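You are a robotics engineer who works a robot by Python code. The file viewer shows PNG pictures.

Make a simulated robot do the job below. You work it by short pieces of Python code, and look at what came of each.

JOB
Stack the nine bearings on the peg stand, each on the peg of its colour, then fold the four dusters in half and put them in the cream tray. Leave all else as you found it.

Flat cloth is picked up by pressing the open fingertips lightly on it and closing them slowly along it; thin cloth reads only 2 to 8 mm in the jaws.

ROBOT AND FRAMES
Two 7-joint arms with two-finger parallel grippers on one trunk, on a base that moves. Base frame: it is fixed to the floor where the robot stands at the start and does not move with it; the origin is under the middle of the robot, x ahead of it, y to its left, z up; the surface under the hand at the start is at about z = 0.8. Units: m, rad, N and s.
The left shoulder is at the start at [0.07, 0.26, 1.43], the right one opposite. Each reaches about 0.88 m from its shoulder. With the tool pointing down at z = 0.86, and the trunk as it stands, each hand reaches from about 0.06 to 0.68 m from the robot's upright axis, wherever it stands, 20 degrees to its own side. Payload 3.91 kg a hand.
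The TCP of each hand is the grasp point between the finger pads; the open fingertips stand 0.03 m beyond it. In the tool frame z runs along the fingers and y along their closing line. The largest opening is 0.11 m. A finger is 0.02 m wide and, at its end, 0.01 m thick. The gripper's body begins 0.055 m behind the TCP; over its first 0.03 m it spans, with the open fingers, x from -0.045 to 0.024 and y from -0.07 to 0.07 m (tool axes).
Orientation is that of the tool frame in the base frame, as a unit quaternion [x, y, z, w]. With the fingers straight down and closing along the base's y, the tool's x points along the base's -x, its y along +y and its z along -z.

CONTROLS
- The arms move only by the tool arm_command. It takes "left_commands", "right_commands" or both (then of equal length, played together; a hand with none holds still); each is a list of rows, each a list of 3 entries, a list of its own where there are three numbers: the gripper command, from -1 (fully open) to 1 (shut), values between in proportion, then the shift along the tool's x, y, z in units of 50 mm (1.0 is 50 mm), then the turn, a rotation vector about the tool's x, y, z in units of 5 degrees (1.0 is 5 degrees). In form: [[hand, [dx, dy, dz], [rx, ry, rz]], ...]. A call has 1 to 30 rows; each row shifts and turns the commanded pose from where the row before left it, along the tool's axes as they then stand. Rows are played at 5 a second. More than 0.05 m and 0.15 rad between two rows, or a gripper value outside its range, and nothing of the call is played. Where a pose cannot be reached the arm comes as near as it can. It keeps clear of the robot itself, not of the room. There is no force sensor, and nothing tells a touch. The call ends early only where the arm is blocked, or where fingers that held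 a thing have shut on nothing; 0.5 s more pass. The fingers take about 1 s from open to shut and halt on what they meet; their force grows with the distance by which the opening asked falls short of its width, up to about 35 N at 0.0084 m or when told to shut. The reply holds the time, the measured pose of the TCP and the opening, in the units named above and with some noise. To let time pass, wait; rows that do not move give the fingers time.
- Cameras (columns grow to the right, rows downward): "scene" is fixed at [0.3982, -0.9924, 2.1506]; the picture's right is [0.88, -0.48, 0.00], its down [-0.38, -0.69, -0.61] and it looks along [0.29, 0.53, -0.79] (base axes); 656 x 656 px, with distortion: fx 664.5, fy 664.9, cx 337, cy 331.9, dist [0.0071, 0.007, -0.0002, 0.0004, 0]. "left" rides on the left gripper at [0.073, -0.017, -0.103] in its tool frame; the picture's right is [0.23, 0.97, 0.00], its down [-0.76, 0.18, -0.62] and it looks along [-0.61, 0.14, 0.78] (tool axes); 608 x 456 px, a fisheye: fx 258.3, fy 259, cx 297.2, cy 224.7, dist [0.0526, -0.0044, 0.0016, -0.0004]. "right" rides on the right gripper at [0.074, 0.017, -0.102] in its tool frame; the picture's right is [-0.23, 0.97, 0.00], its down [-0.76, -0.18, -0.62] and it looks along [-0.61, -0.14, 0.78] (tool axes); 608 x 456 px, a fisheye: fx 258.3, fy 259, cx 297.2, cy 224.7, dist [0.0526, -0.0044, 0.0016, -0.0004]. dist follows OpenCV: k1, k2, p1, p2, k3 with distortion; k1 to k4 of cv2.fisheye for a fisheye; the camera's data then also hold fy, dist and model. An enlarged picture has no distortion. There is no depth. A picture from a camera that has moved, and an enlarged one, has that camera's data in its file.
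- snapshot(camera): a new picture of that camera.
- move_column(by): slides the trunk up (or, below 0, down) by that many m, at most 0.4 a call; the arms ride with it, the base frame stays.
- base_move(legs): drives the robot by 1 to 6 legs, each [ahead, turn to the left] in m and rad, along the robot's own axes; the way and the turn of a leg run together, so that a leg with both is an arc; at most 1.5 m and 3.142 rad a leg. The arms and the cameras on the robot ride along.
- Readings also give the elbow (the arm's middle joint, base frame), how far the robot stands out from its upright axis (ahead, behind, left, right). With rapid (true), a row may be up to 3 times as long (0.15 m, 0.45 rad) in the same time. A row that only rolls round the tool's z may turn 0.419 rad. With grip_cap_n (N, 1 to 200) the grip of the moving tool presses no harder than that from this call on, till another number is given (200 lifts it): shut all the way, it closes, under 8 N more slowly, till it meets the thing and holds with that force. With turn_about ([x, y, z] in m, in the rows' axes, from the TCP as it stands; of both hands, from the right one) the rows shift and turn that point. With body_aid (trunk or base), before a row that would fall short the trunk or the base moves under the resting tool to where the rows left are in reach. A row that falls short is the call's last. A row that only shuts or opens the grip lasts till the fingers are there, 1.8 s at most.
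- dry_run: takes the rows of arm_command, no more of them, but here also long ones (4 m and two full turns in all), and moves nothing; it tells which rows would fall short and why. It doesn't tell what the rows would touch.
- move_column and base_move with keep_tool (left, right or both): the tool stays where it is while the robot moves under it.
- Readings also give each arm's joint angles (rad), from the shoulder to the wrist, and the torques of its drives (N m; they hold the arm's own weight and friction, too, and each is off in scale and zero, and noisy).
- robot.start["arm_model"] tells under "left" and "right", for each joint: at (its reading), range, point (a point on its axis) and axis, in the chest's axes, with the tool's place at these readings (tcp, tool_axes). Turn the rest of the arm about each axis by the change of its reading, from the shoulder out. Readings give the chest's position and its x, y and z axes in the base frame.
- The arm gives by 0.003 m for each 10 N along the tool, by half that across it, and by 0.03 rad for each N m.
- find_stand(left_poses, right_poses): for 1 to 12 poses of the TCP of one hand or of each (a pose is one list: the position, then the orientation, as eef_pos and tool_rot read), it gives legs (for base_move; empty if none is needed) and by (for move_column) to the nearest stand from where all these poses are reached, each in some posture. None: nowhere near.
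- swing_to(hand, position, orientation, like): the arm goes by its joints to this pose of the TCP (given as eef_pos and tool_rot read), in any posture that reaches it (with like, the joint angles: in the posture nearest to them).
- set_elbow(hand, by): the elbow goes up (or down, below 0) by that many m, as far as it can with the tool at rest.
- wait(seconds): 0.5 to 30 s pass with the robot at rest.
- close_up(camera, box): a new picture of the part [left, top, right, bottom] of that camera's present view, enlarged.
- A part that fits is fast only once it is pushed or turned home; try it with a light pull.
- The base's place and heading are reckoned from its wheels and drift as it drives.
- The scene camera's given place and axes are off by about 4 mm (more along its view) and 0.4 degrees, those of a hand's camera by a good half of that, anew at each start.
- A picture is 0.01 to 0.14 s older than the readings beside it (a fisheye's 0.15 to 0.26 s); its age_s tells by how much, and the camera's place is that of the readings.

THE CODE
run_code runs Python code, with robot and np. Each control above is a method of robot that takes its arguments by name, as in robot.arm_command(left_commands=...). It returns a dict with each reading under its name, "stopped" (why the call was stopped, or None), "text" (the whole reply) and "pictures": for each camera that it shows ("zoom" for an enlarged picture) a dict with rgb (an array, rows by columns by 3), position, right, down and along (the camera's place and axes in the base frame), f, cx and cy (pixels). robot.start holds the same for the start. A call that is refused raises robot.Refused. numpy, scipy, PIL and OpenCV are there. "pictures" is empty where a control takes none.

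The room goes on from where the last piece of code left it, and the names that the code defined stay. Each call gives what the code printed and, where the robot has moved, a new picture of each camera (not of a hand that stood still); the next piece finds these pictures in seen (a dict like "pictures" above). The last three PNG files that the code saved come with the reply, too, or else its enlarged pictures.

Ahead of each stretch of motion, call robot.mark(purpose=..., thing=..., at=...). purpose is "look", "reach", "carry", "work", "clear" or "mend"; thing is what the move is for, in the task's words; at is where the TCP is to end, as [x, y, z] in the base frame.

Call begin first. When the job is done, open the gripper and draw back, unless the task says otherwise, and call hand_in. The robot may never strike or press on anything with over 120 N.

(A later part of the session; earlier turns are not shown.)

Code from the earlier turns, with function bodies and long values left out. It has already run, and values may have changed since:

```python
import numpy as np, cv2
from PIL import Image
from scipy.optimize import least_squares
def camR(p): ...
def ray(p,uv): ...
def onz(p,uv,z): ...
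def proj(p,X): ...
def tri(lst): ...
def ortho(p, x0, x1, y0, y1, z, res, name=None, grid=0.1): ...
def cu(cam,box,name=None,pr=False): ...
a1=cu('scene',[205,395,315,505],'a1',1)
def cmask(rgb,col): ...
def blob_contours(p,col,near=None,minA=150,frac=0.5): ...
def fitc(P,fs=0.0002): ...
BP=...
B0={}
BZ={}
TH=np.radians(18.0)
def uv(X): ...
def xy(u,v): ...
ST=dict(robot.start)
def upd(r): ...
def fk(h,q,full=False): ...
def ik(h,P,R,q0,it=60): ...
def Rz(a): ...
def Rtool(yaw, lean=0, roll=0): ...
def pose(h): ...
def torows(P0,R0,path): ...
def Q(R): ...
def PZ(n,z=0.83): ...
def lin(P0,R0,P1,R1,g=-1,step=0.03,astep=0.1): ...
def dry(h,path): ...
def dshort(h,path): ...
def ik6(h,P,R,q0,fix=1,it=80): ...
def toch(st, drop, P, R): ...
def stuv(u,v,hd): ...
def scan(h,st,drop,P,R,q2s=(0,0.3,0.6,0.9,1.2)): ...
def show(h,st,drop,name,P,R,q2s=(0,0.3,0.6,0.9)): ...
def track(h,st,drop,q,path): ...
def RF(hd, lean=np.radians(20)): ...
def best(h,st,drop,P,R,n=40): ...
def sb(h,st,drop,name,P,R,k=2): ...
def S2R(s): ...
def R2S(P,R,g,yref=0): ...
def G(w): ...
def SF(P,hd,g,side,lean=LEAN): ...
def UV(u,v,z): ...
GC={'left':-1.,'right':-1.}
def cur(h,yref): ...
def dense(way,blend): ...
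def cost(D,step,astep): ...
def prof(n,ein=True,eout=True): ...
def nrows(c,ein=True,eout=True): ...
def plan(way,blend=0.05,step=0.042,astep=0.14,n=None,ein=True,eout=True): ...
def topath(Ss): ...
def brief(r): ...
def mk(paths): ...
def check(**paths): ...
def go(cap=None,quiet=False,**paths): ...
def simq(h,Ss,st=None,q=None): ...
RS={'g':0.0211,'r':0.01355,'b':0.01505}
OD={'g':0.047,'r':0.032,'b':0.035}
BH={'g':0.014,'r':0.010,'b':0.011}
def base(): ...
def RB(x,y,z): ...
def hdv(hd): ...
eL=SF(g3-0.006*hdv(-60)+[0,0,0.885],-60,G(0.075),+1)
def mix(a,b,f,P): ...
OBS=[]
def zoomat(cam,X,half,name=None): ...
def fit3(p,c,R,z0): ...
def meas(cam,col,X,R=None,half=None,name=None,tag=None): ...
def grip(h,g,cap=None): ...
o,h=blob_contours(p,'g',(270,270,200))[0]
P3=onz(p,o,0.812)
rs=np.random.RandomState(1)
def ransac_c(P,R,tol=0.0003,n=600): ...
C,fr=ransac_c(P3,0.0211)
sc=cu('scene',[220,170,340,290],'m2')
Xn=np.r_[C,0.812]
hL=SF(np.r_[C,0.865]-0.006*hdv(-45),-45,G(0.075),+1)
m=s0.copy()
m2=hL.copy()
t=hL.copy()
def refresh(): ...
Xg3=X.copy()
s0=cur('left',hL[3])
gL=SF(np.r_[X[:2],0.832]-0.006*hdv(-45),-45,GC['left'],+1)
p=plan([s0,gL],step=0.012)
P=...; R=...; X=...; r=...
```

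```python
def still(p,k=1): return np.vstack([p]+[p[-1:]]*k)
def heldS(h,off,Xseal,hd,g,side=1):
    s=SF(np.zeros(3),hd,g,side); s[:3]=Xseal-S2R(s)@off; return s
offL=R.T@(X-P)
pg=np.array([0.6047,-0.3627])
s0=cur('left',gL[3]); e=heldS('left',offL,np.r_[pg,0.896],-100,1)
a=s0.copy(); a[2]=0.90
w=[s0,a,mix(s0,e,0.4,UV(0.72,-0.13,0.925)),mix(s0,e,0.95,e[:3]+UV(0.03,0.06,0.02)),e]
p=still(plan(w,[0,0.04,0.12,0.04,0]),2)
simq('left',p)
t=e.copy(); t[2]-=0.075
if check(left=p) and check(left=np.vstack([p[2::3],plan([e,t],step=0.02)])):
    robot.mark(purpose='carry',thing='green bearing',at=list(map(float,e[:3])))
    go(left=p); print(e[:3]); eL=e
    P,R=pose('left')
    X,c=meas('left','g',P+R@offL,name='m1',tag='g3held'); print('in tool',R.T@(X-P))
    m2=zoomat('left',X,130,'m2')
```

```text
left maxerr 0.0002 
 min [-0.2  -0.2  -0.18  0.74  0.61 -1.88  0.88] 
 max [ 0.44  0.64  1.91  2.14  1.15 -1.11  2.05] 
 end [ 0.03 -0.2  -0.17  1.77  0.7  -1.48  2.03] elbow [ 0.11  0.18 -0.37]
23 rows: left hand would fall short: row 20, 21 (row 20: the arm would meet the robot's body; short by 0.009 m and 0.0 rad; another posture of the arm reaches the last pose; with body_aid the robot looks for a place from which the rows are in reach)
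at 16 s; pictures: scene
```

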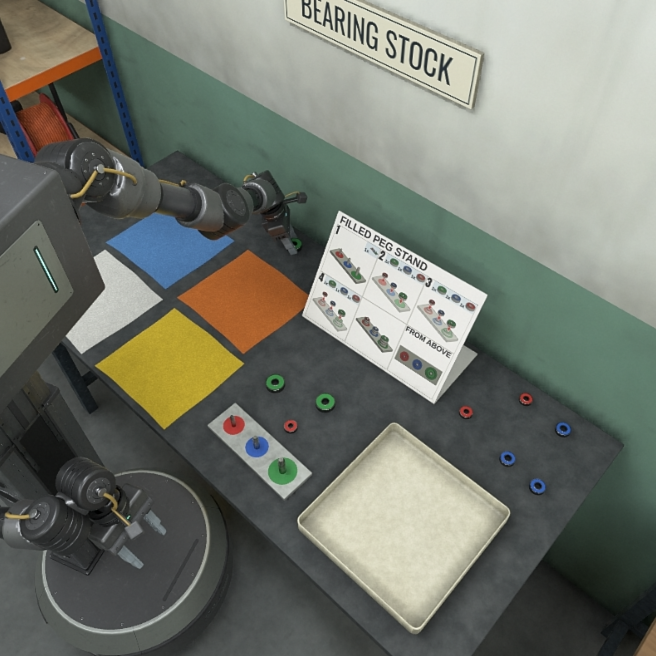

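```python
for hd in (-100,-80,-60,-120):
  for mid in ((0.72,-0.13),(0.76,-0.2)):
    e=heldS('left',offL,np.r_[pg,0.896],hd,1)
    w=[s0,a,mix(s0,e,0.3,UV(*mid,0.925)),mix(s0,e,0.7,UV(0.66,-0.46,0.93)),mix(s0,e,1,e[:3]+UV(0.03,0.0,0.015)),e]
    p=plan(w,[0,0.04,0.12,0.1,0.03,0])
    t=e.copy(); t[2]-=0.075
    print(hd,mid); simq('left',p); check(left=np.vstack([p,plan([e,t],step=0.03)]))
```

```text
-100 (0.72, -0.13)
left maxerr 0.0002 
 min [-0.07 -0.23 -0.18  0.74  0.61 -1.85  0.89] 
 max [ 0.44  0.64  1.91  2.    1.19 -1.11  1.78] 
 end [ 0.06 -0.23 -0.18  1.74  0.97 -1.47  1.77] elbow [ 0.12  0.17 -0.36]
25 rows: left hand would fall short: row 21, 22, 23, 24, 25 (row 21: the arm would meet the robot's body; short by 0.029 m and 0.017 rad; another posture of the arm reaches the last pose; with body_aid the robot looks for a place from which the rows are in reach)
-100 (0.76, -0.2)
left maxerr 0.0002 
 min [ 0.02 -0.25 -0.18  0.74  0.61 -1.79  0.91] 
 max [ 0.44  0.64  1.91  1.87  1.26 -1.11  1.64] 
 end [ 0.09 -0.25 -0.17  1.72  1.12 -1.46  1.61] elbow [ 0.13  0.16 -0.36]
24 rows: left hand would fall short: row 20, 21, 22, 23, 24 (row 20: the arm would meet the robot's body; short by 0.029 m and 0.017 rad; another posture of the arm reaches the last pose; with body_aid the robot looks for a place from which the rows are in reach)
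-80 (0.72, -0.13)
left maxerr 0.0002 
 min [-0.05 -0.15 -0.39  0.74  0.61 -1.82  0.9 ] 
 max [ 0.44  0.64  1.91  2.01  1.22 -1.11  2.12] 
 end [ 0.08 -0.15 -0.38  1.72  1.18 -1.39  2.12] elbow [ 0.13  0.19 -0.37]
25 rows: left hand would fall short: row 23 (row 23: the arm would meet the robot's body; short by 0.008 m and 0.0 rad; another posture of the arm reaches the last pose; with body_aid the robot looks for a place from which the rows are in reach)
-80 (0.76, -0.2)
left maxerr 0.0002 
 min [ 0.03 -0.23 -0.34  0.74  0.61 -1.75  0.92] 
 max [ 0.44  0.64  1.91  1.88  1.4  -1.11  1.91] 
 end [ 0.09 -0.23 -0.29  1.7   1.28 -1.34  1.91] elbow [ 0.13  0.16 -0.36]
24 rows: every row is in reach
-60 (0.72, -0.13)
left maxerr 0.0002 
 min [-0.05 -0.11 -0.81  0.74  0.61 -1.79  0.91] 
 max [ 0.44  0.64  1.91  2.03  1.44 -1.11  2.66] 
 end [ 0.22  0.06 -0.8   1.65  1.42 -1.48  2.66] elbow [ 0.17  0.26 -0.37]
25 rows: every row is in reach
-60 (0.76, -0.2)
left maxerr 0.0002 
 min [ 0.03  0.   -0.81  0.74  0.61 -1.71  0.93] 
 max [ 0.44  0.64  1.91  1.89  1.44 -1.11  2.66] 
 end [ 0.22  0.06 -0.8   1.65  1.42 -1.48  2.66] elbow [ 0.17  0.26 -0.37]
24 rows: every row is in reach
-120 (0.72, -0.13)
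left maxerr 0.0002 
 min [-0.09 -0.25 -0.07  0.74  0.61 -1.87  0.88] 
 max [ 0.44  0.64  1.91  1.98  1.16 -1.11  1.5 ] 
 end [ 0.09 -0.25 -0.07  1.71  0.84 -1.59  1.47] elbow [ 0.13  0.17 -0.36]
25 rows: left hand would fall short: row 21, 22 (row 21: joint 2, 3 at its end (1 is at the shoulder); short by 0.02 m and 0.017 rad; another posture of the arm reaches the last pose; with body_aid the robot looks for a place from which the rows are in reach)
-120 (0.76, -0.2)
left maxerr 0.0002 
 min [ 0.   -0.24 -0.1   0.74  0.61 -1.83  0.9 ] 
 max [ 0.44  0.64  1.91  1.85  1.23 -1.11  1.42] 
 end [ 0.11 -0.24 -0.1   1.69  0.98 -1.6   1.36] elbow [ 0.14  0.17 -0.36]
24 rows: left hand would fall short: row 20, 21, 22, 23, 24 (row 20: the arm would meet the robot's body; short by 0.019 m and 0.017 rad; another posture of the arm reaches the last pose; with body_aid the robot looks for a place from which the rows are in reach)
at 16 s; pictures: scene
```

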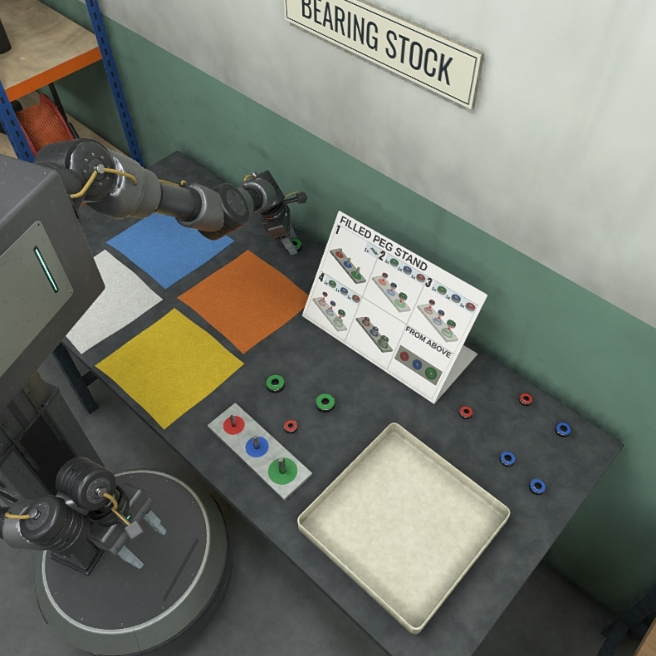

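```python
e=heldS('left',offL,np.r_[pg,0.896],-68,1)
w=[s0,a,mix(s0,e,0.4,UV(0.72,-0.14,0.925)),mix(s0,e,0.95,e[:3]+UV(0.035,0.055,0.02)),e]
p=plan(w,[0,0.04,0.12,0.04,0])
simq('left',p)
t=e.copy(); t[2]-=0.075
if check(left=np.vstack([p,plan([e,t],step=0.02)])):
    robot.mark(purpose='carry',thing='green bearing',at=list(map(float,e[:3])))
    go(left=still(p,2)); print(e[:3]); eL=e
    P,R=pose('left')
    X,c=meas('left','g',P+R@offL,name='m1',tag='g3held'); print('in tool',R.T@(X-P))
    m2=zoomat('left',X,130,'m2')
```

```text
left maxerr 0.0002 
 min [-0.26 -0.21 -0.69  0.74  0.61 -1.81  0.9 ] 
 max [ 0.44  0.64  1.91  2.16  1.24 -1.11  2.97] 
 end [ 0.12  0.09 -0.66  1.75  0.87 -1.48  2.95] elbow [ 0.14  0.28 -0.37]
27 rows: every row is in reach
t 20.6 stopped None []
left [ 0.5993 -0.3594  0.914 ] w 0.0451 q [ 0.138  0.014 -0.639  1.693  1.154 -1.435  2.637] el [0.475, -0.049, 1.058]
right [ 0.2948 -0.4254  0.9498] w 0.0602 q [-0.185 -0.002 -0.244  2.15  -1.194 -1.735 -1.663] el [0.015, -0.274, 1.052]
base [0.192, -0.0961, -0.883] chest [0.1917, -0.0918, 1.4295]
[ 0.5996 -0.3581  0.9161]
left g free [ 0.6043 -0.3637  0.8937] res 0.00004 inl 0.89 | at z 0.8939 [ 0.6043 -0.3637  0.0211]
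in tool [-0.001  -0.001   0.0213]
at 21 s; pictures: scene, left, m1.png, m2.png
```

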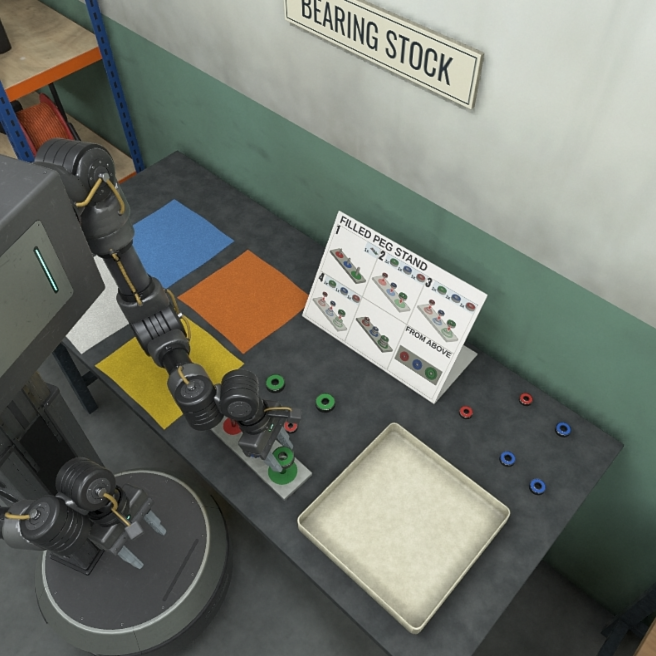

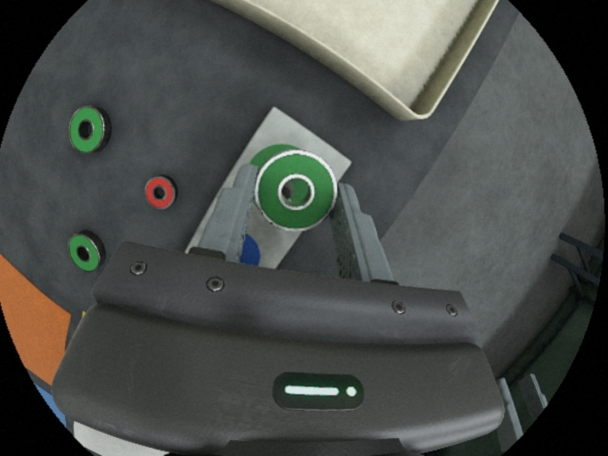

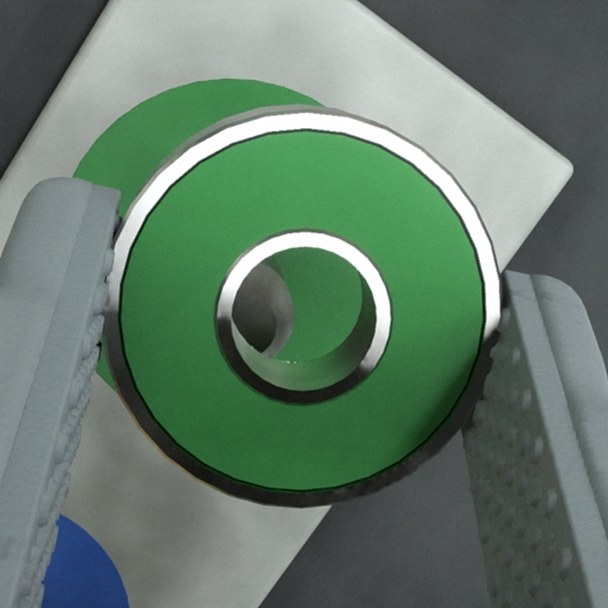

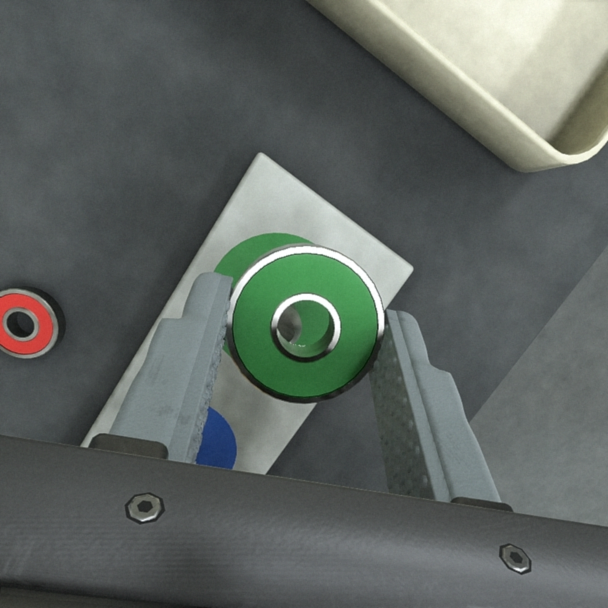

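```python
zs=0.809
DISC={};DR={}
for col,near1 in {'r':(172,180),'b':(310,308),'g':(462,452)}.items():
    c1=blob_contours(a1,col,near1)[0][0]; q,_=fitc(onz(a1,c1,zs)); DISC[col]=q[:2]; DR[col]=q[2]
print(DISC,DR,[np.linalg.norm(DISC[a_]-DISC[b_]) for a_,b_ in('rb','bg')])
TIP={}
for col,px in {'r':(158,124),'b':(298,249),'g':(453,384)}.items():
    zz=np.linspace(0.83,0.88,501); d=[np.linalg.norm(onz(a1,px,z)[:2]-DISC[col]) for z in zz]; TIP[col]=zz[np.argmin(d)]-zs; print(col,'peg height',TIP[col],min(d))
def edgepts(p,col,C,z,R,dr=0.004,n=240,lo=8,inside=True):
    # sub-pixel edge between colour col (inside) and neutral bright/dark (outside) along radial lines
    m=cmask(p['rgb'],col).astype(np.float32); out=[]
    rr=np.linspace(R-dr,R+dr,81); H,W=m.shape
    for a_ in np.linspace(0,2*np.pi,n,endpoint=False):
        Pts=np.c_[C[0]+rr*np.cos(a_),C[1]+rr*np.sin(a_),np.full(len(rr),z)]
        u=proj(p,Pts).astype(np.float32)
        if u.min()<1 or u[:,0].max()>W-2 or u[:,1].max()>H-2: continue
        v=cv2.remap(m,u[:,:1],u[:,1:],cv2.INTER_LINEAR).ravel()
        hi=np.median(v[:6]); l=np.median(v[-6:])
        if hi<22 or l>12 or hi-l<20: continue
        th=(hi+l)/2; k=np.where((v[:-1]>=th)&(v[1:]<th))[0]
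        if len(k)!=1: continue
        k=k[0]; f=(v[k]-th)/(v[k]-v[k+1]); out.append(u[k]+(u[k+1]-u[k])*f)
    return np.array(out).reshape(-1,2)
def draw(p,circles,pts=(),name='d'):
    im=p['rgb'].copy(); a_=np.linspace(0,2*np.pi,90)
    for C,z,R in circles:
        u=proj(p,np.c_[C[0]+R*np.cos(a_),C[1]+R*np.sin(a_),np.full(90,z)])
        for q in u: cv2.circle(im,(int(round(q[0])),int(round(q[1]))),1,(255,0,255),-1)
    for q in pts: cv2.circle(im,(int(round(q[0])),int(round(q[1]))),1,(255,255,0),-1)
    Image.fromarray(im).save(name+'.png')
m1=OBS[-1]['p']
o=OBS[-1]['o']
cs=blob_contours(m1,'g',(200,130,40))
arc=cs[0][0]
for z in (0.807,0.809,0.811):
    C,fr=ransac_c(onz(m1,arc,z),DR['g'],0.0002,1500); print(z,C,fr)
for z in (0.807,0.809,0.811): print('corners',onz(m2,[(261,152),(413,269)],z), onz(a1,[(637,468),(473,620)],z))
C,fr=ransac_c(onz(m1,arc,zs),DR['g'],0.0002,1500)
draw(m1,[(C,zs,DR['g']),(C,zs+TIP['g'],0.005),(C,zs+TIP['g']-0.008,0.008),(C+DISC['b']-DISC['g'],zs,DR['b'])],name='d1')
sc=cu('scene',[255,425,315,495],'d2')
o,h=blob_contours(sc,'g',proj(sc,X))[0]
for z in (0.892,0.894,0.896): print('scene held',z,ransac_c(onz(sc,o,z),RS['g'],0.0002))
```

```text
{'r': array([ 0.5577, -0.2103]), 'b': array([ 0.581 , -0.2863]), 'g': array([ 0.6059, -0.3671])} {'r': np.float64(0.024687191419179903), 'b': np.float64(0.026175035208749853), 'g': np.float64(0.03225585071092742)} [np.float64(0.07951862600227043), np.float64(0.08452467990110027)]
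r peg height 0.04189999999999994 8.093334724812566e-05
b peg height 0.04589999999999994 0.0003406454256322019
g peg height 0.054299999999999904 0.0002262711822057467
0.807 [ 0.6029 -0.3539] 0.47607655502392343
0.809 [ 0.6029 -0.3539] 0.47547846889952156
0.811 [ 0.6028 -0.354 ] 0.47368421052631576
corners [[ 0.6574 -0.3887  0.807 ]
 [ 0.5774 -0.4134  0.807 ]] [[ 0.6596 -0.403   0.807 ]
 [ 0.5808 -0.4271  0.807 ]]
corners [[ 0.6572 -0.3886  0.809 ]
 [ 0.5779 -0.4131  0.809 ]] [[ 0.6592 -0.4039  0.809 ]
 [ 0.5805 -0.4279  0.809 ]]
corners [[ 0.657  -0.3884  0.811 ]
 [ 0.5784 -0.4127  0.811 ]] [[ 0.6588 -0.4047  0.811 ]
 [ 0.5803 -0.4287  0.811 ]]
scene held 0.892 (array([ 0.6084, -0.3761]), np.float64(0.8059701492537313))
scene held 0.894 (array([ 0.6081, -0.3771]), np.float64(0.8066485753052918))
scene held 0.896 (array([ 0.6077, -0.378 ]), np.float64(0.8046132971506106))
at 21 s; pictures: d1.png, d2.png
```

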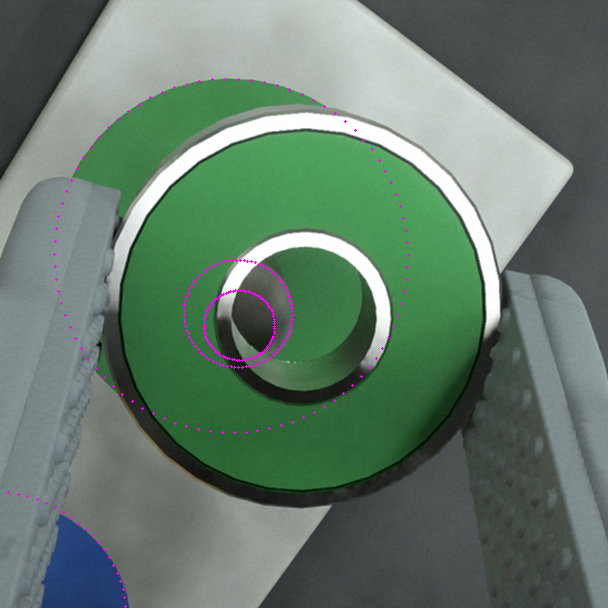

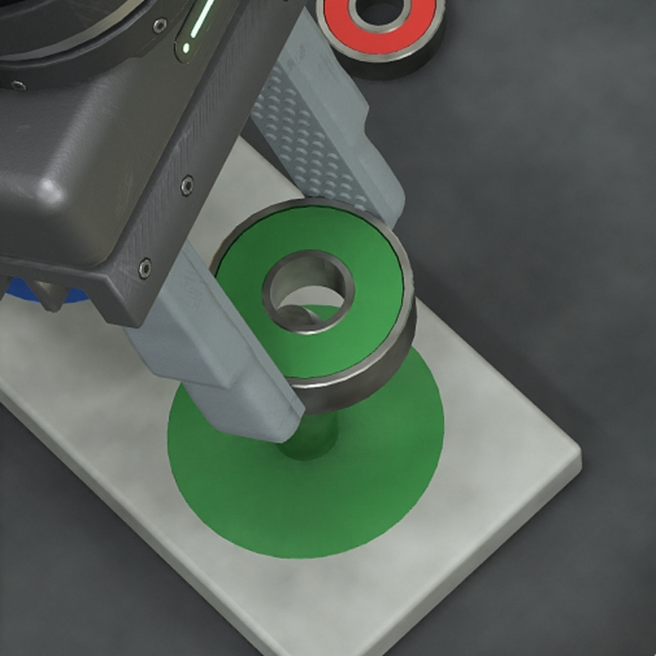

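```python
s0=cur('left',eL[3]); e=eL.copy(); e[:3]=s0[:3]+[-0.0016,0.0098,-0.012]
m=e.copy(); m[2]+=0.005
p=plan([s0,m,e],0.003,step=0.007)
robot.mark(purpose='carry',thing='green bearing',at=list(map(float,e[:3])))
go(left=still(p,2)); print(e[:3])
P,R=pose('left')
X,c=meas('left','g',P+R@offL,tag='g3held'); print('in tool',R.T@(X-P))
m1=OBS[-1]['p']
arc=blob_contours(m1,'g',(250,110,30))[0][0]
C2,fr=ransac_c(onz(m1,arc,zs),DR['g'],0.0002,1500); print(C2,fr)
draw(m1,[(C,zs,DR['g']),(X[:2],zs+TIP['g'],0.005),(X[:2],X[2]-0.0135,0.0085)],name='d1')
sc=cu('scene',[255,425,315,495],'d2')
o,h=blob_contours(sc,'g',proj(sc,X+[0.003,-0.013,0]))[0]
print('scene held',ransac_c(onz(sc,o,X[2]),RS['g'],0.0002))
```

```text
t 21.7 stopped None []
left [ 0.5978 -0.349   0.9013] w 0.0451 q [ 0.079 -0.026 -0.546  1.695  1.073 -1.382  2.616] el [0.452, -0.042, 1.055]
right [ 0.2948 -0.4255  0.9498] w 0.0602 q [-0.185 -0.002 -0.244  2.15  -1.194 -1.735 -1.663] el [0.015, -0.274, 1.052]
base [0.192, -0.0961, -0.883] chest [0.1918, -0.0917, 1.4295]
[ 0.5977 -0.3496  0.902 ]
left g free [ 0.6026 -0.3533  0.881 ] res 0.00004 inl 0.88 | at z 0.8811 [ 0.6026 -0.3533  0.0211]
in tool [-0.0008 -0.0009  0.0213]
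[ 0.6022 -0.3543] 0.5299242424242424
scene held (array([ 0.6069, -0.3665]), np.float64(0.8011011699931176))
at 22 s; pictures: scene, left, d1.png, d2.png
```

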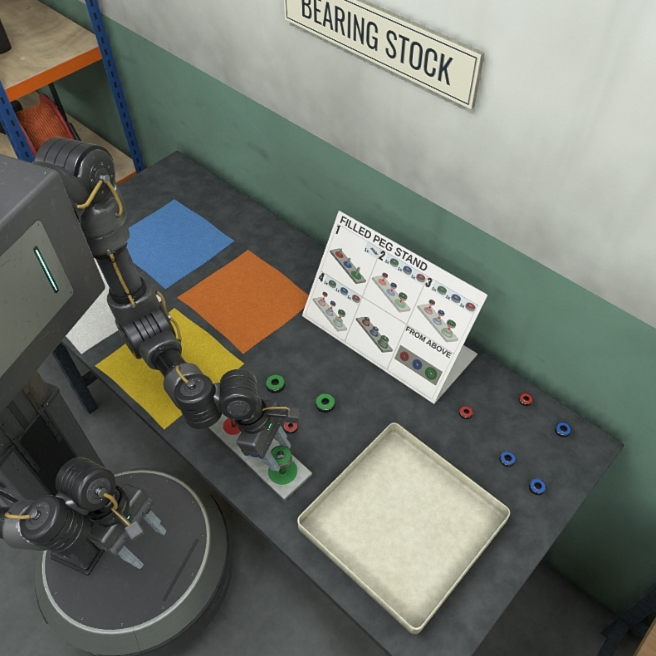

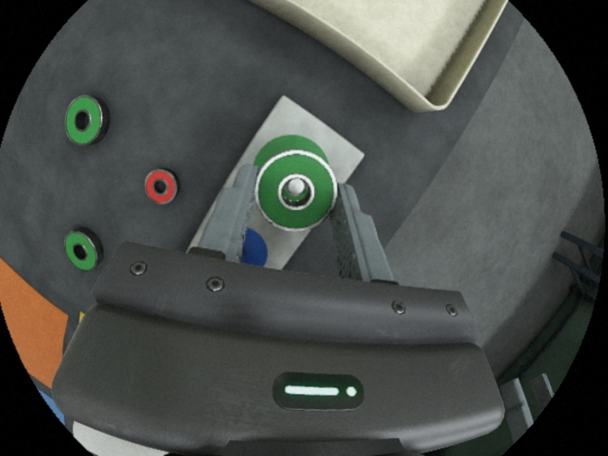

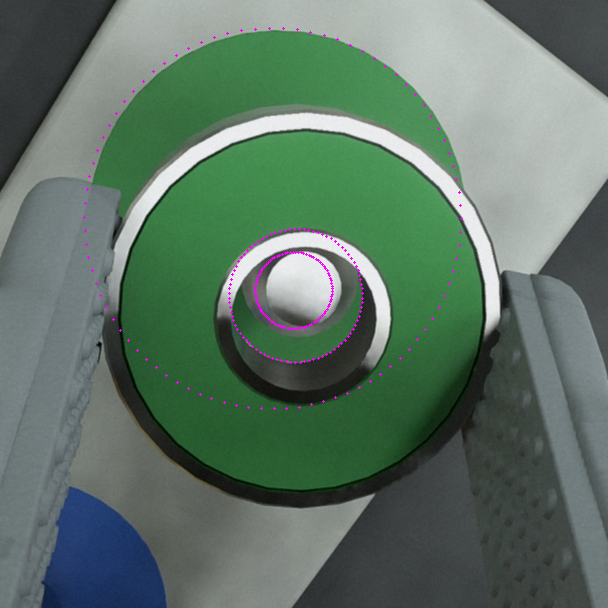

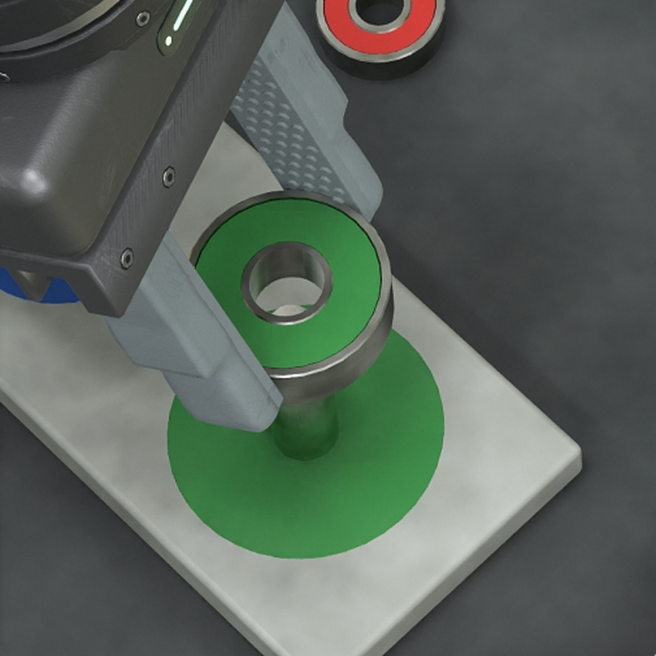

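```python
def descend(h,yref,dxy,zend,first=0.016):
    s0=cur(h,yref); e=s0.copy(); e[:2]+=dxy
    z=s0[2]; zsq=[z-0.002,z-0.007,z-0.012,z-0.017]
    zsq=[q for q in zsq if q>zend+0.004]
    rem=zsq[-1]-zend; k=max(2,int(np.ceil(rem/0.009)))
    zsq+=list(zsq[-1]-rem*np.cumsum(prof(k+1,False,True))/prof(k+1,False,True).sum())
    p=np.tile(e,(len(zsq),1)); p[:,2]=zsq
    return p
p=descend('left',eL[3],np.array([-0.0005,-0.0009]),0.8431)
print(p[:,2])
robot.mark(purpose='carry',thing='green bearing',at=list(map(float,p[-1,:3])))
tq0=ST['left_joint torques']
go(left=still(p,1)); print(p[-1,:3],tq0,ST['left_joint torques'])
P,R=pose('left')
X,c=meas('left','g',P+R@offL,tag='g3held',name='d1'); print('in tool',R.T@(X-P))
sc=cu('scene',[255,435,315,505],'d2')
```

```text
[0.8993 0.8943 0.8893 0.8843 0.8761 0.868  0.8598 0.8517 0.846  0.8431]
t 24.0 stopped None []
left [ 0.5972 -0.3499  0.8436] w 0.0451 q [-0.003 -0.145 -0.295  1.543  0.648 -1.169  2.784] el [0.406, -0.044, 1.057]
right [ 0.2946 -0.4254  0.9498] w 0.0602 q [-0.185 -0.002 -0.244  2.149 -1.194 -1.735 -1.662] el [0.015, -0.274, 1.052]
base [0.192, -0.0961, -0.883] chest [0.1915, -0.0917, 1.4297]
[ 0.5973 -0.3499  0.8431] [10.1, -4.21, 0.63, 7.51, -0.38, 0.7, -0.12] [8.65, -5.62, -0.02, 7.29, -0.47, 0.67, -0.21]
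left g free [ 0.602  -0.3543  0.8231] res 0.00005 inl 0.78 | at z 0.8234 [ 0.6021 -0.3543  0.021 ]
in tool [-0.0009 -0.0008  0.0215]
at 24 s; pictures: scene, left, d1.png, d2.png
```

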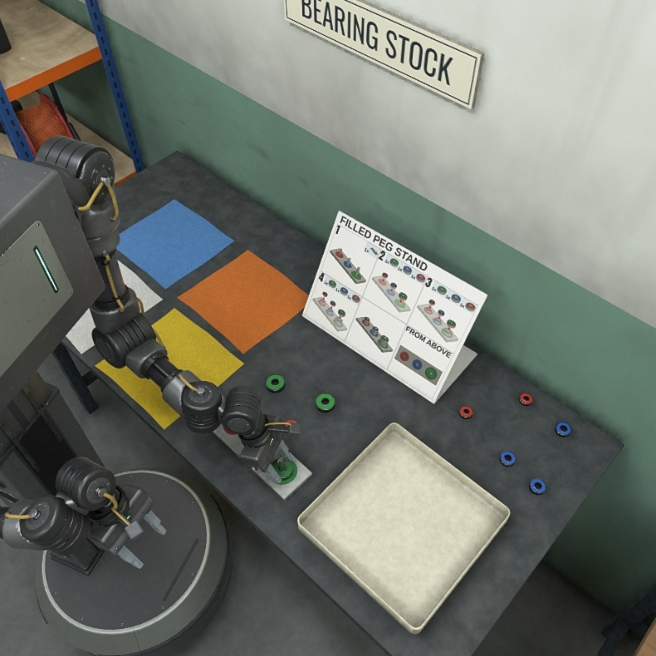

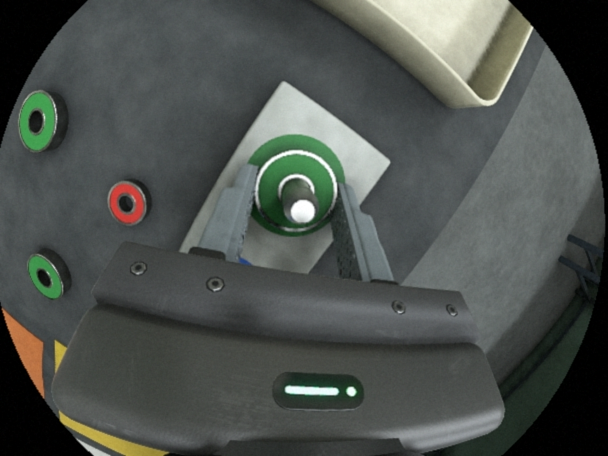

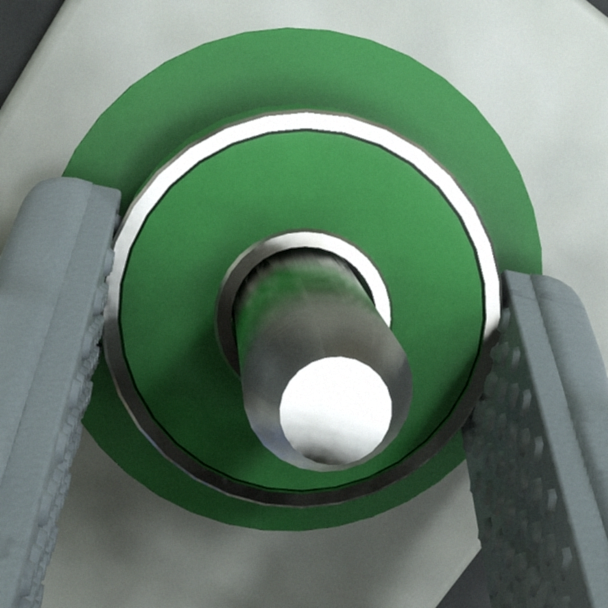

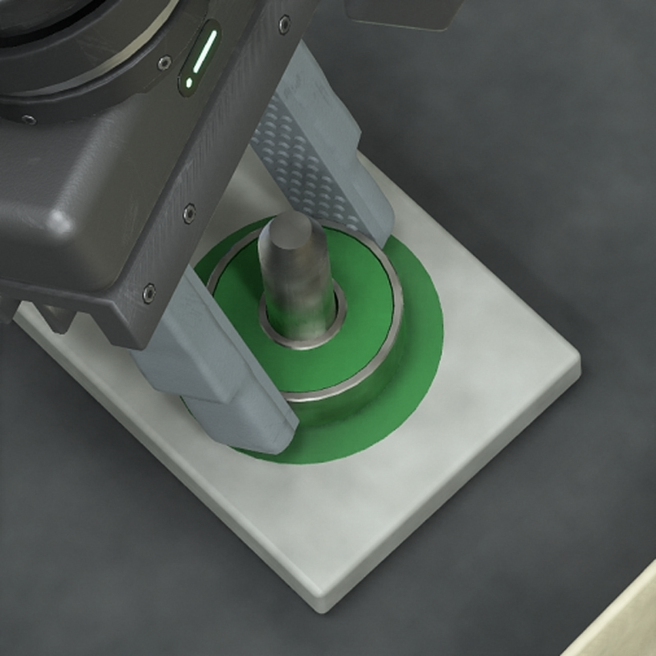

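```python
def SV(P,yaw,g): return np.r_[P,yaw,0,0,g]
robot.mark(purpose='clear',thing='green bearing',at=list(map(float,RB(0.34,0.33,0.935))))
grip('left',G(0.062))
s0=cur('left',eL[3]); a=s0.copy(); a[2]=0.925
e=SV(RB(0.34,0.33,0.935),base()[2]+np.radians(115),G(0.062))
print(s0,e)
p=plan([s0,a,e],0.025,step=0.035)
simq('left',p)
if check(left=p):
    go(left=p); eL=e
sc=cu('scene',[205,395,315,505],'d2')
```

```text
[ 0.5972 -0.3502  0.8436  2.2697  0.2223 -0.2654 -0.1273] [ 0.6628 -0.1493  0.935   1.1241  0.      0.     -0.1273]
left maxerr 0.0001 
 min [-0.12 -0.12 -0.74  1.6   0.72 -1.95  1.51] 
 max [ 0.13  0.33 -0.26  2.03  1.09 -1.22  2.76] 
 end [-0.12  0.33 -0.26  2.03  0.85 -1.95  1.51] elbow [ 0.06  0.37 -0.36]
13 rows: every row is in reach
t 27.8 stopped None []
left [ 0.6631 -0.1491  0.9349] w 0.0621 q [-0.105  0.339 -0.283  2.026  0.871 -1.957  1.504] el [0.524, 0.098, 1.069]
right [ 0.2946 -0.4253  0.9499] w 0.0602 q [-0.185 -0.002 -0.244  2.149 -1.194 -1.735 -1.66 ] el [0.015, -0.274, 1.052]
base [0.192, -0.0961, -0.883] chest [0.1916, -0.0915, 1.4298]
at 28 s; pictures: scene, left, d2.png
```

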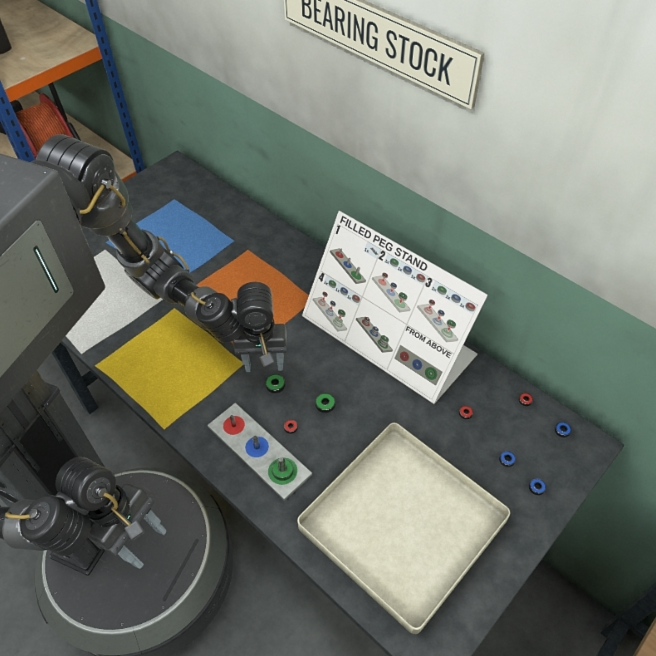

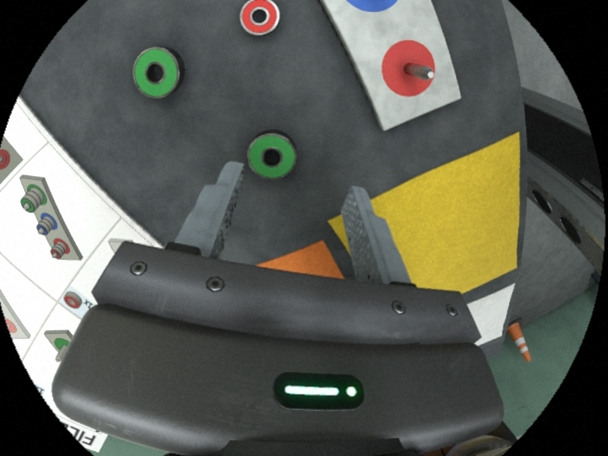

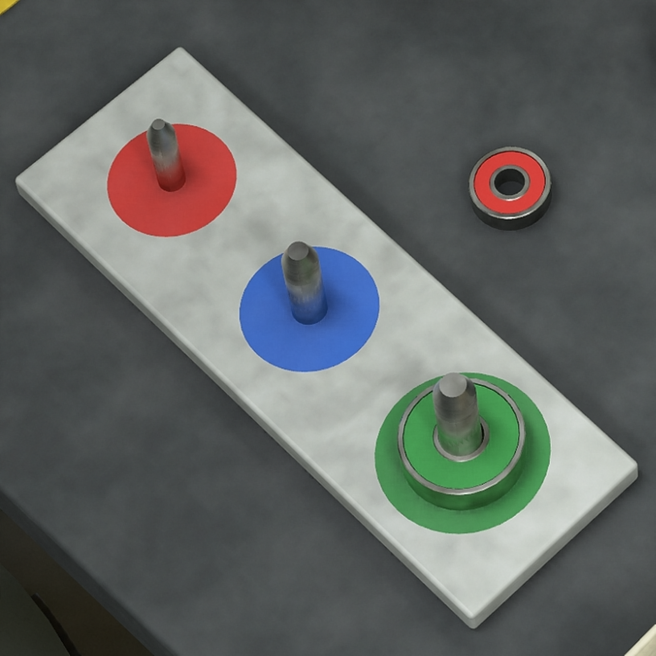

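```python
robot.mark(purpose='reach',thing='red bearing',at=list(map(float,np.r_[B0['r1'],0.83])))
r=upd(robot.base_move(legs=[[0.10,-0.34],[0.43,0.0],[0,np.radians(133)]])); print(r['text'][:80]); brief(r)
print(uv(base()[:2]),np.degrees(base()[2]-TH))
r=upd(robot.wait(seconds=0.5)); brief(r)
```

```text
t: 36.8
left_eef_pos: [0.2477, -0.1156, 0.9348]
left_tool_rot: [1.0, -0.017, -0.
t 36.8 stopped None []
left [ 0.2477 -0.1156  0.9348] w 0.0621 q [-0.105  0.339 -0.281  2.026  0.871 -1.957  1.504] el [0.077, -0.343, 1.069]
right [ 0.6483 -0.342   0.9498] w 0.0602 q [-0.183 -0.002 -0.248  2.147 -1.194 -1.737 -1.658] el [0.623, -0.659, 1.052]
base [0.3866, -0.5697, 1.094] chest [0.3845, -0.5705, 1.4299]
[ 0.1916 -0.6613] 44.68158278731207
t 37.3 stopped None []
left [ 0.2482 -0.1155  0.9349] w 0.0621 q [-0.105  0.339 -0.281  2.026  0.871 -1.957  1.506] el [0.078, -0.343, 1.069]
right [ 0.6485 -0.3423  0.9498] w 0.0602 q [-0.183 -0.002 -0.248  2.147 -1.194 -1.737 -1.66 ] el [0.623, -0.659, 1.052]
base [0.3866, -0.5698, 1.093] chest [0.3847, -0.5706, 1.4299]
at 37 s; pictures: scene, right, left
```

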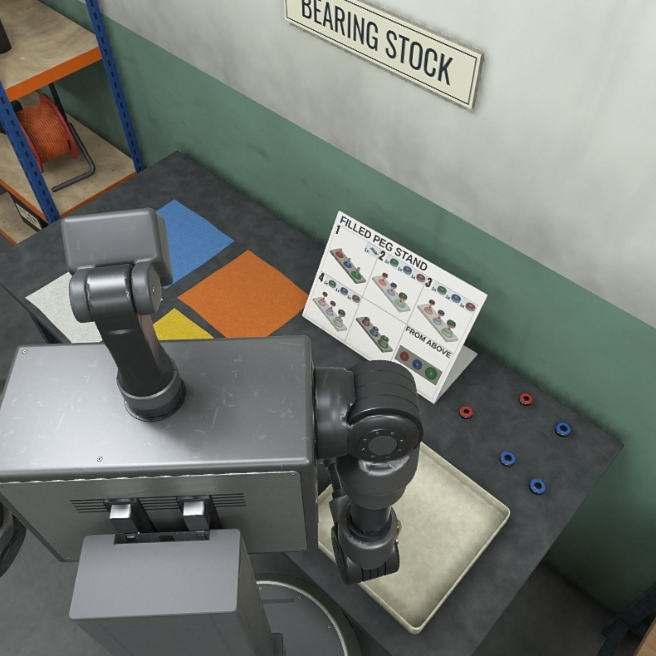

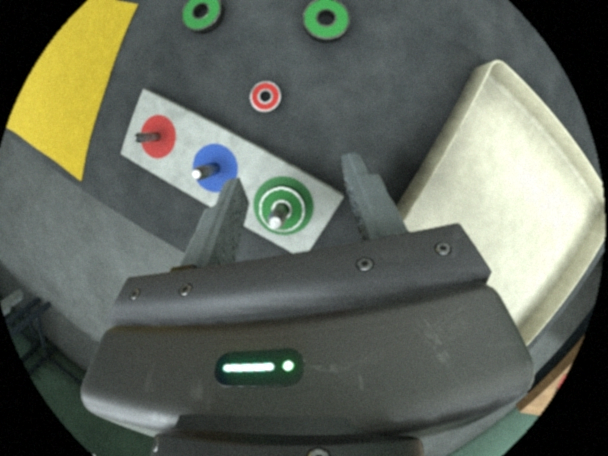

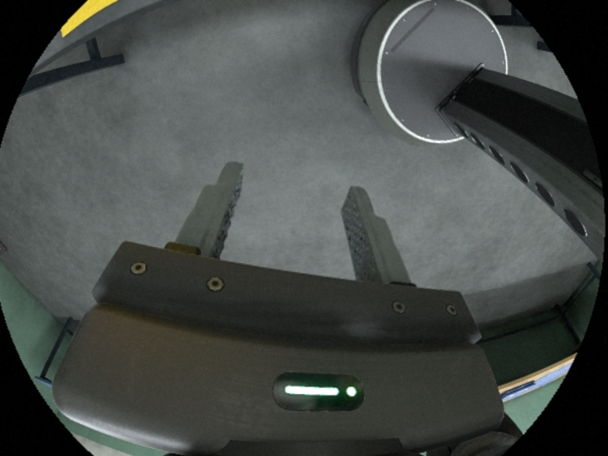

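```python
BS={}
for n in BP:
    p=BZ[n]; o,h=blob_contours(p,n[0],(328,328,120))[0]; BS[n]=fitc(onz(p,o,0.798+BH[n[0]]-0.0004))[0][:2]
ZB={c:0.798+BH[c]-0.0004 for c in 'rgb'}
def meas2(cam,col,X,R,half=None,name=None,tol=0.0003,free=True,rmax=0.02):
    p0=robot.snapshot(camera=cam)['pictures'][cam]
    if half is None: half=max(40,1.7*p0['f']*R/np.linalg.norm(X-p0['position']))
    p=zoomat(cam,X,half)
    return fitpic(p,col,X,R,name,tol,free,rmax)
def fitpic(p,col,X,R,name=None,tol=0.0003,free=True,rmax=0.02):
    c=proj(p,X); cs=blob_contours(p,col,(np.clip(c[0],0,600),np.clip(c[1],0,600),250))
    o=np.vstack([t[0] for t in cs]); H,W=p['rgb'].shape[:2]
    o=o[(o[:,0]>2)&(o[:,1]>2)&(o[:,0]<W-3)&(o[:,1]<H-3)][::2]
    P3=onz(p,o,X[2]); k=np.linalg.norm(P3[:,:2]-X[:2],axis=1)<R+rmax; o=o[k]; P3=P3[k]
    C,fr=ransac_c(P3,R,0.0005,500)
    k=abs(np.linalg.norm(P3[:,:2]-C,axis=1)-R)<0.0009
    q,e=fitc(P3[k]); 
    f=lambda c:np.linalg.norm(P3[k,:2]-c,axis=1)-R
    C=least_squares(f,C,loss='cauchy',f_scale=0.0002,x_scale=0.001).x
    ang=np.arctan2(*(P3[k,:2]-C).T); cov=len(set((ang//0.1745).astype(int)))*10
    X3=fit3(p,o[k],R,X[2])[0]
    print(col,'fixedR',C,'freeR',q,'free z',X3,'arc',cov,'res %.5f'%e)
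    if name: draw(p,[(C,X[2],R)],name=name)
    return dict(C=C,q=q,X=X3,cov=cov,p=p,o=o[k])
p0=seen['right']
Gs={'dr':onz(p0,(158,136),zs),'db':onz(p0,(214,167),zs),'dg':onz(p0,(283,205),zs),'r1':onz(p0,(265,96),ZB['r']),'g2':onz(p0,(326,18),ZB['g']),'g1':onz(p0,(202,12),ZB['g'])}
M={}
for n,X in Gs.items():
    col=n[1] if n[0]=='d' else n[0]; R=DR[col] if n[0]=='d' else RS[col]
    print(n,end=' '); M[n]=meas2('right',col,X,R,name={'dr':'d1','db':'d2','r1':'d3'}.get(n))
def rigid(A,Bp):
    A=np.array(A);Bp=np.array(Bp); ca,cb=A.mean(0),Bp.mean(0); Hh=(A-ca).T@(Bp-cb)
    th=np.arctan2(Hh[0,1]-Hh[1,0],Hh[0,0]+Hh[1,1]); R2=Rz(th)[:2,:2]
    f=lambda X:(np.array(X)-ca)@R2.T+cb
    print('rot deg %.2f'%np.degrees(th),'shift',cb-ca,'res mm',((f(A)-Bp)*1000).round(1).tolist())
    return f
ref={'dr':DISC['r'],'db':DISC['b'],'dg':DISC['g'],**BS}
T=rigid([ref[n] for n in M],[M[n]['q'][:2] for n in M])
```

```text
dr r fixedR [ 0.5608 -0.1893] freeR [ 0.5607 -0.1891  0.0249] free z [ 0.5617 -0.1902  0.8111] arc 340 res 0.00003
db b fixedR [ 0.5832 -0.2659] freeR [ 0.5831 -0.266   0.0264] free z [ 0.5839 -0.2664  0.811 ] arc 310 res 0.00002
dg g fixedR [ 0.6069 -0.3476] freeR [ 0.6069 -0.3476  0.0324] free z [ 0.6071 -0.3475  0.8099] arc 360 res 0.00003
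r1 r fixedR [ 0.6745 -0.2539] freeR [ 0.6745 -0.2539  0.0136] free z [ 0.6745 -0.2541  0.8081] arc 360 res 0.00002
g2 g fixedR [ 0.7745 -0.2387] freeR [ 0.7745 -0.2387  0.0211] free z [ 0.7746 -0.2386  0.8114] arc 360 res 0.00003
g1 g fixedR [ 0.6962 -0.1311] freeR [ 0.6962 -0.1311  0.0212] free z [ 0.6961 -0.1318  0.8126] arc 360 res 0.00005
rot deg -0.78 shift [0.0029 0.0197] res mm [[0.4, -0.2], [0.4, 0.3], [0.4, 0.8], [-0.2, -0.1], [-0.4, -0.1], [-0.5, -0.7]]
at 37 s; pictures: d1.png, d2.png, d3.png
```

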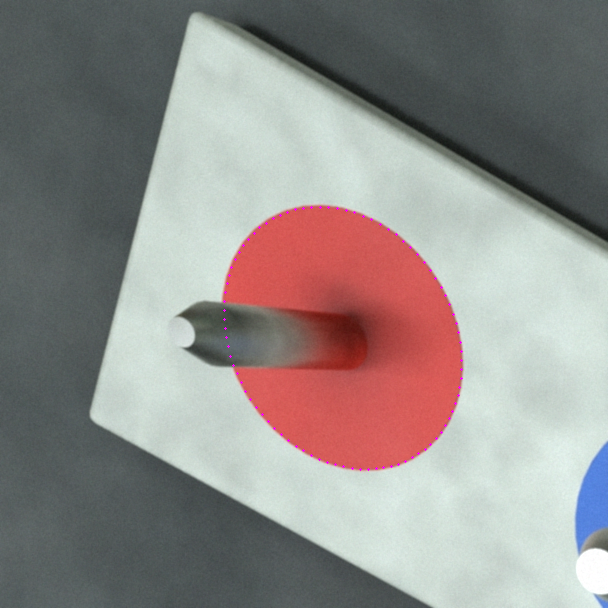

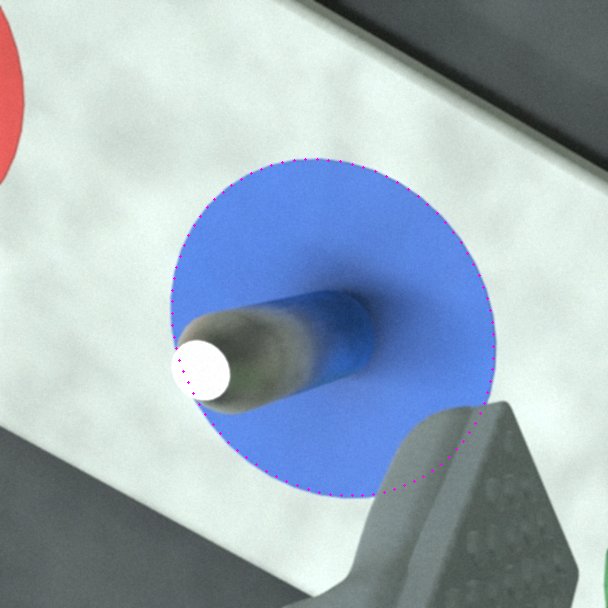

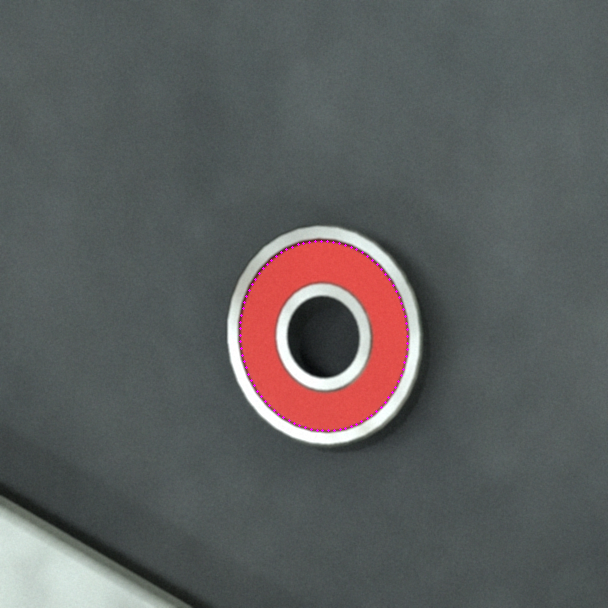

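```python
PEG={c:M['d'+c]['q'][:2].copy() for c in 'rbg'}
BX={n:(M[n]['q'][:2] if n in M else T(BS[n])) for n in BS if n!='g3'}
NAME={'r':'red bearing','g':'green bearing','b':'blue bearing'}
YR=lambda hd:TH+np.radians(hd)+np.pi
LV={'r':0,'b':0,'g':1}
ZG=0.8312
def graspS(n,hd): return SF(np.r_[BX[n],ZG]-0.006*hdv(hd),hd,G(OD[n[0]]+0.026),+1)
def do_grip(n,hd):
    c=n[0]; X=np.r_[BX[n],ZB[c]]
    m=meas2('right',c,X,RS[c],rmax=0.012)
    P,R=pose('right'); d=R.T@(np.r_[m['C'],ZB[c]]-P); print('before grip, in tool',d)
    t=np.r_[m['C'],P[2]]-0.006*hdv(hd); dd=t-P
    if np.linalg.norm(dd)>0.01 or m['cov']<250: print('NOT THERE'); return None
    if abs(dd@hdv(hd))>0.002 or np.linalg.norm(dd)>0.004:
        s0=cur('right',YR(hd)); e=s0.copy(); e[:3]=t; e[6]=G(OD[c]+0.014); go(right=plan([s0,e],step=0.004),quiet=True)
    grip('right',1,cap=20)
    P,R=pose('right'); m=meas2('right',c,np.r_[m['C'],ZB[c]],RS[c],name='d1')
    off=R.T@(m['X']-P); print('held: width',ST['right_grip_width'],'seal z %.4f'%m['X'][2],'off',off)
    return off
hd=45; s0=cur('right',YR(40)); e=graspS('r1',hd); a=e.copy(); a[2]=0.915
p=plan([s0,a,e],0.04,step=0.025)
simq('right',p)
if check(right=p):
    robot.mark(purpose='reach',thing='red bearing',at=list(map(float,e[:3])))
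    go(right=still(p,1)); print(e[:3])
    off=do_grip('r1',hd)
```

```text
right maxerr 0.0002 
 min [-0.15  0.01 -1.28  1.58 -1.25 -1.73 -1.64] 
 max [ 0.48  0.39 -0.26  2.11 -0.63 -1.17 -1.18] 
 end [ 0.48  0.38 -1.28  1.58 -0.63 -1.17 -1.26] elbow [ 0.24 -0.37 -0.32]
9 rows: every row is in reach
t 40.0 stopped None []
left [ 0.2479 -0.1156  0.9349] w 0.0621 q [-0.106  0.339 -0.279  2.026  0.871 -1.957  1.504] el [0.077, -0.343, 1.069]
right [ 0.6722 -0.2585  0.8319] w 0.057 q [ 0.445  0.386 -1.234  1.587 -0.604 -1.185 -1.325] el [0.826, -0.534, 1.108]
base [0.3866, -0.5697, 1.093] chest [0.3847, -0.5706, 1.43]
[ 0.6718 -0.2593  0.8312]
r fixedR [ 0.6744 -0.2537] freeR [ 0.6744 -0.2537  0.0135] free z [ 0.6743 -0.2537  0.8071] arc 360 res 0.00002
before grip, in tool [-0.0034 -0.0002  0.0246]
r fixedR [ 0.6729 -0.2529] freeR [ 0.6729 -0.2529  0.0135] free z [ 0.6729 -0.2529  0.8075] arc 370 res 0.00003
held: width 0.0304 seal z 0.8075 off [-0.0023 -0.0018  0.0252]
at 42 s; pictures: scene, right, d1.png
```

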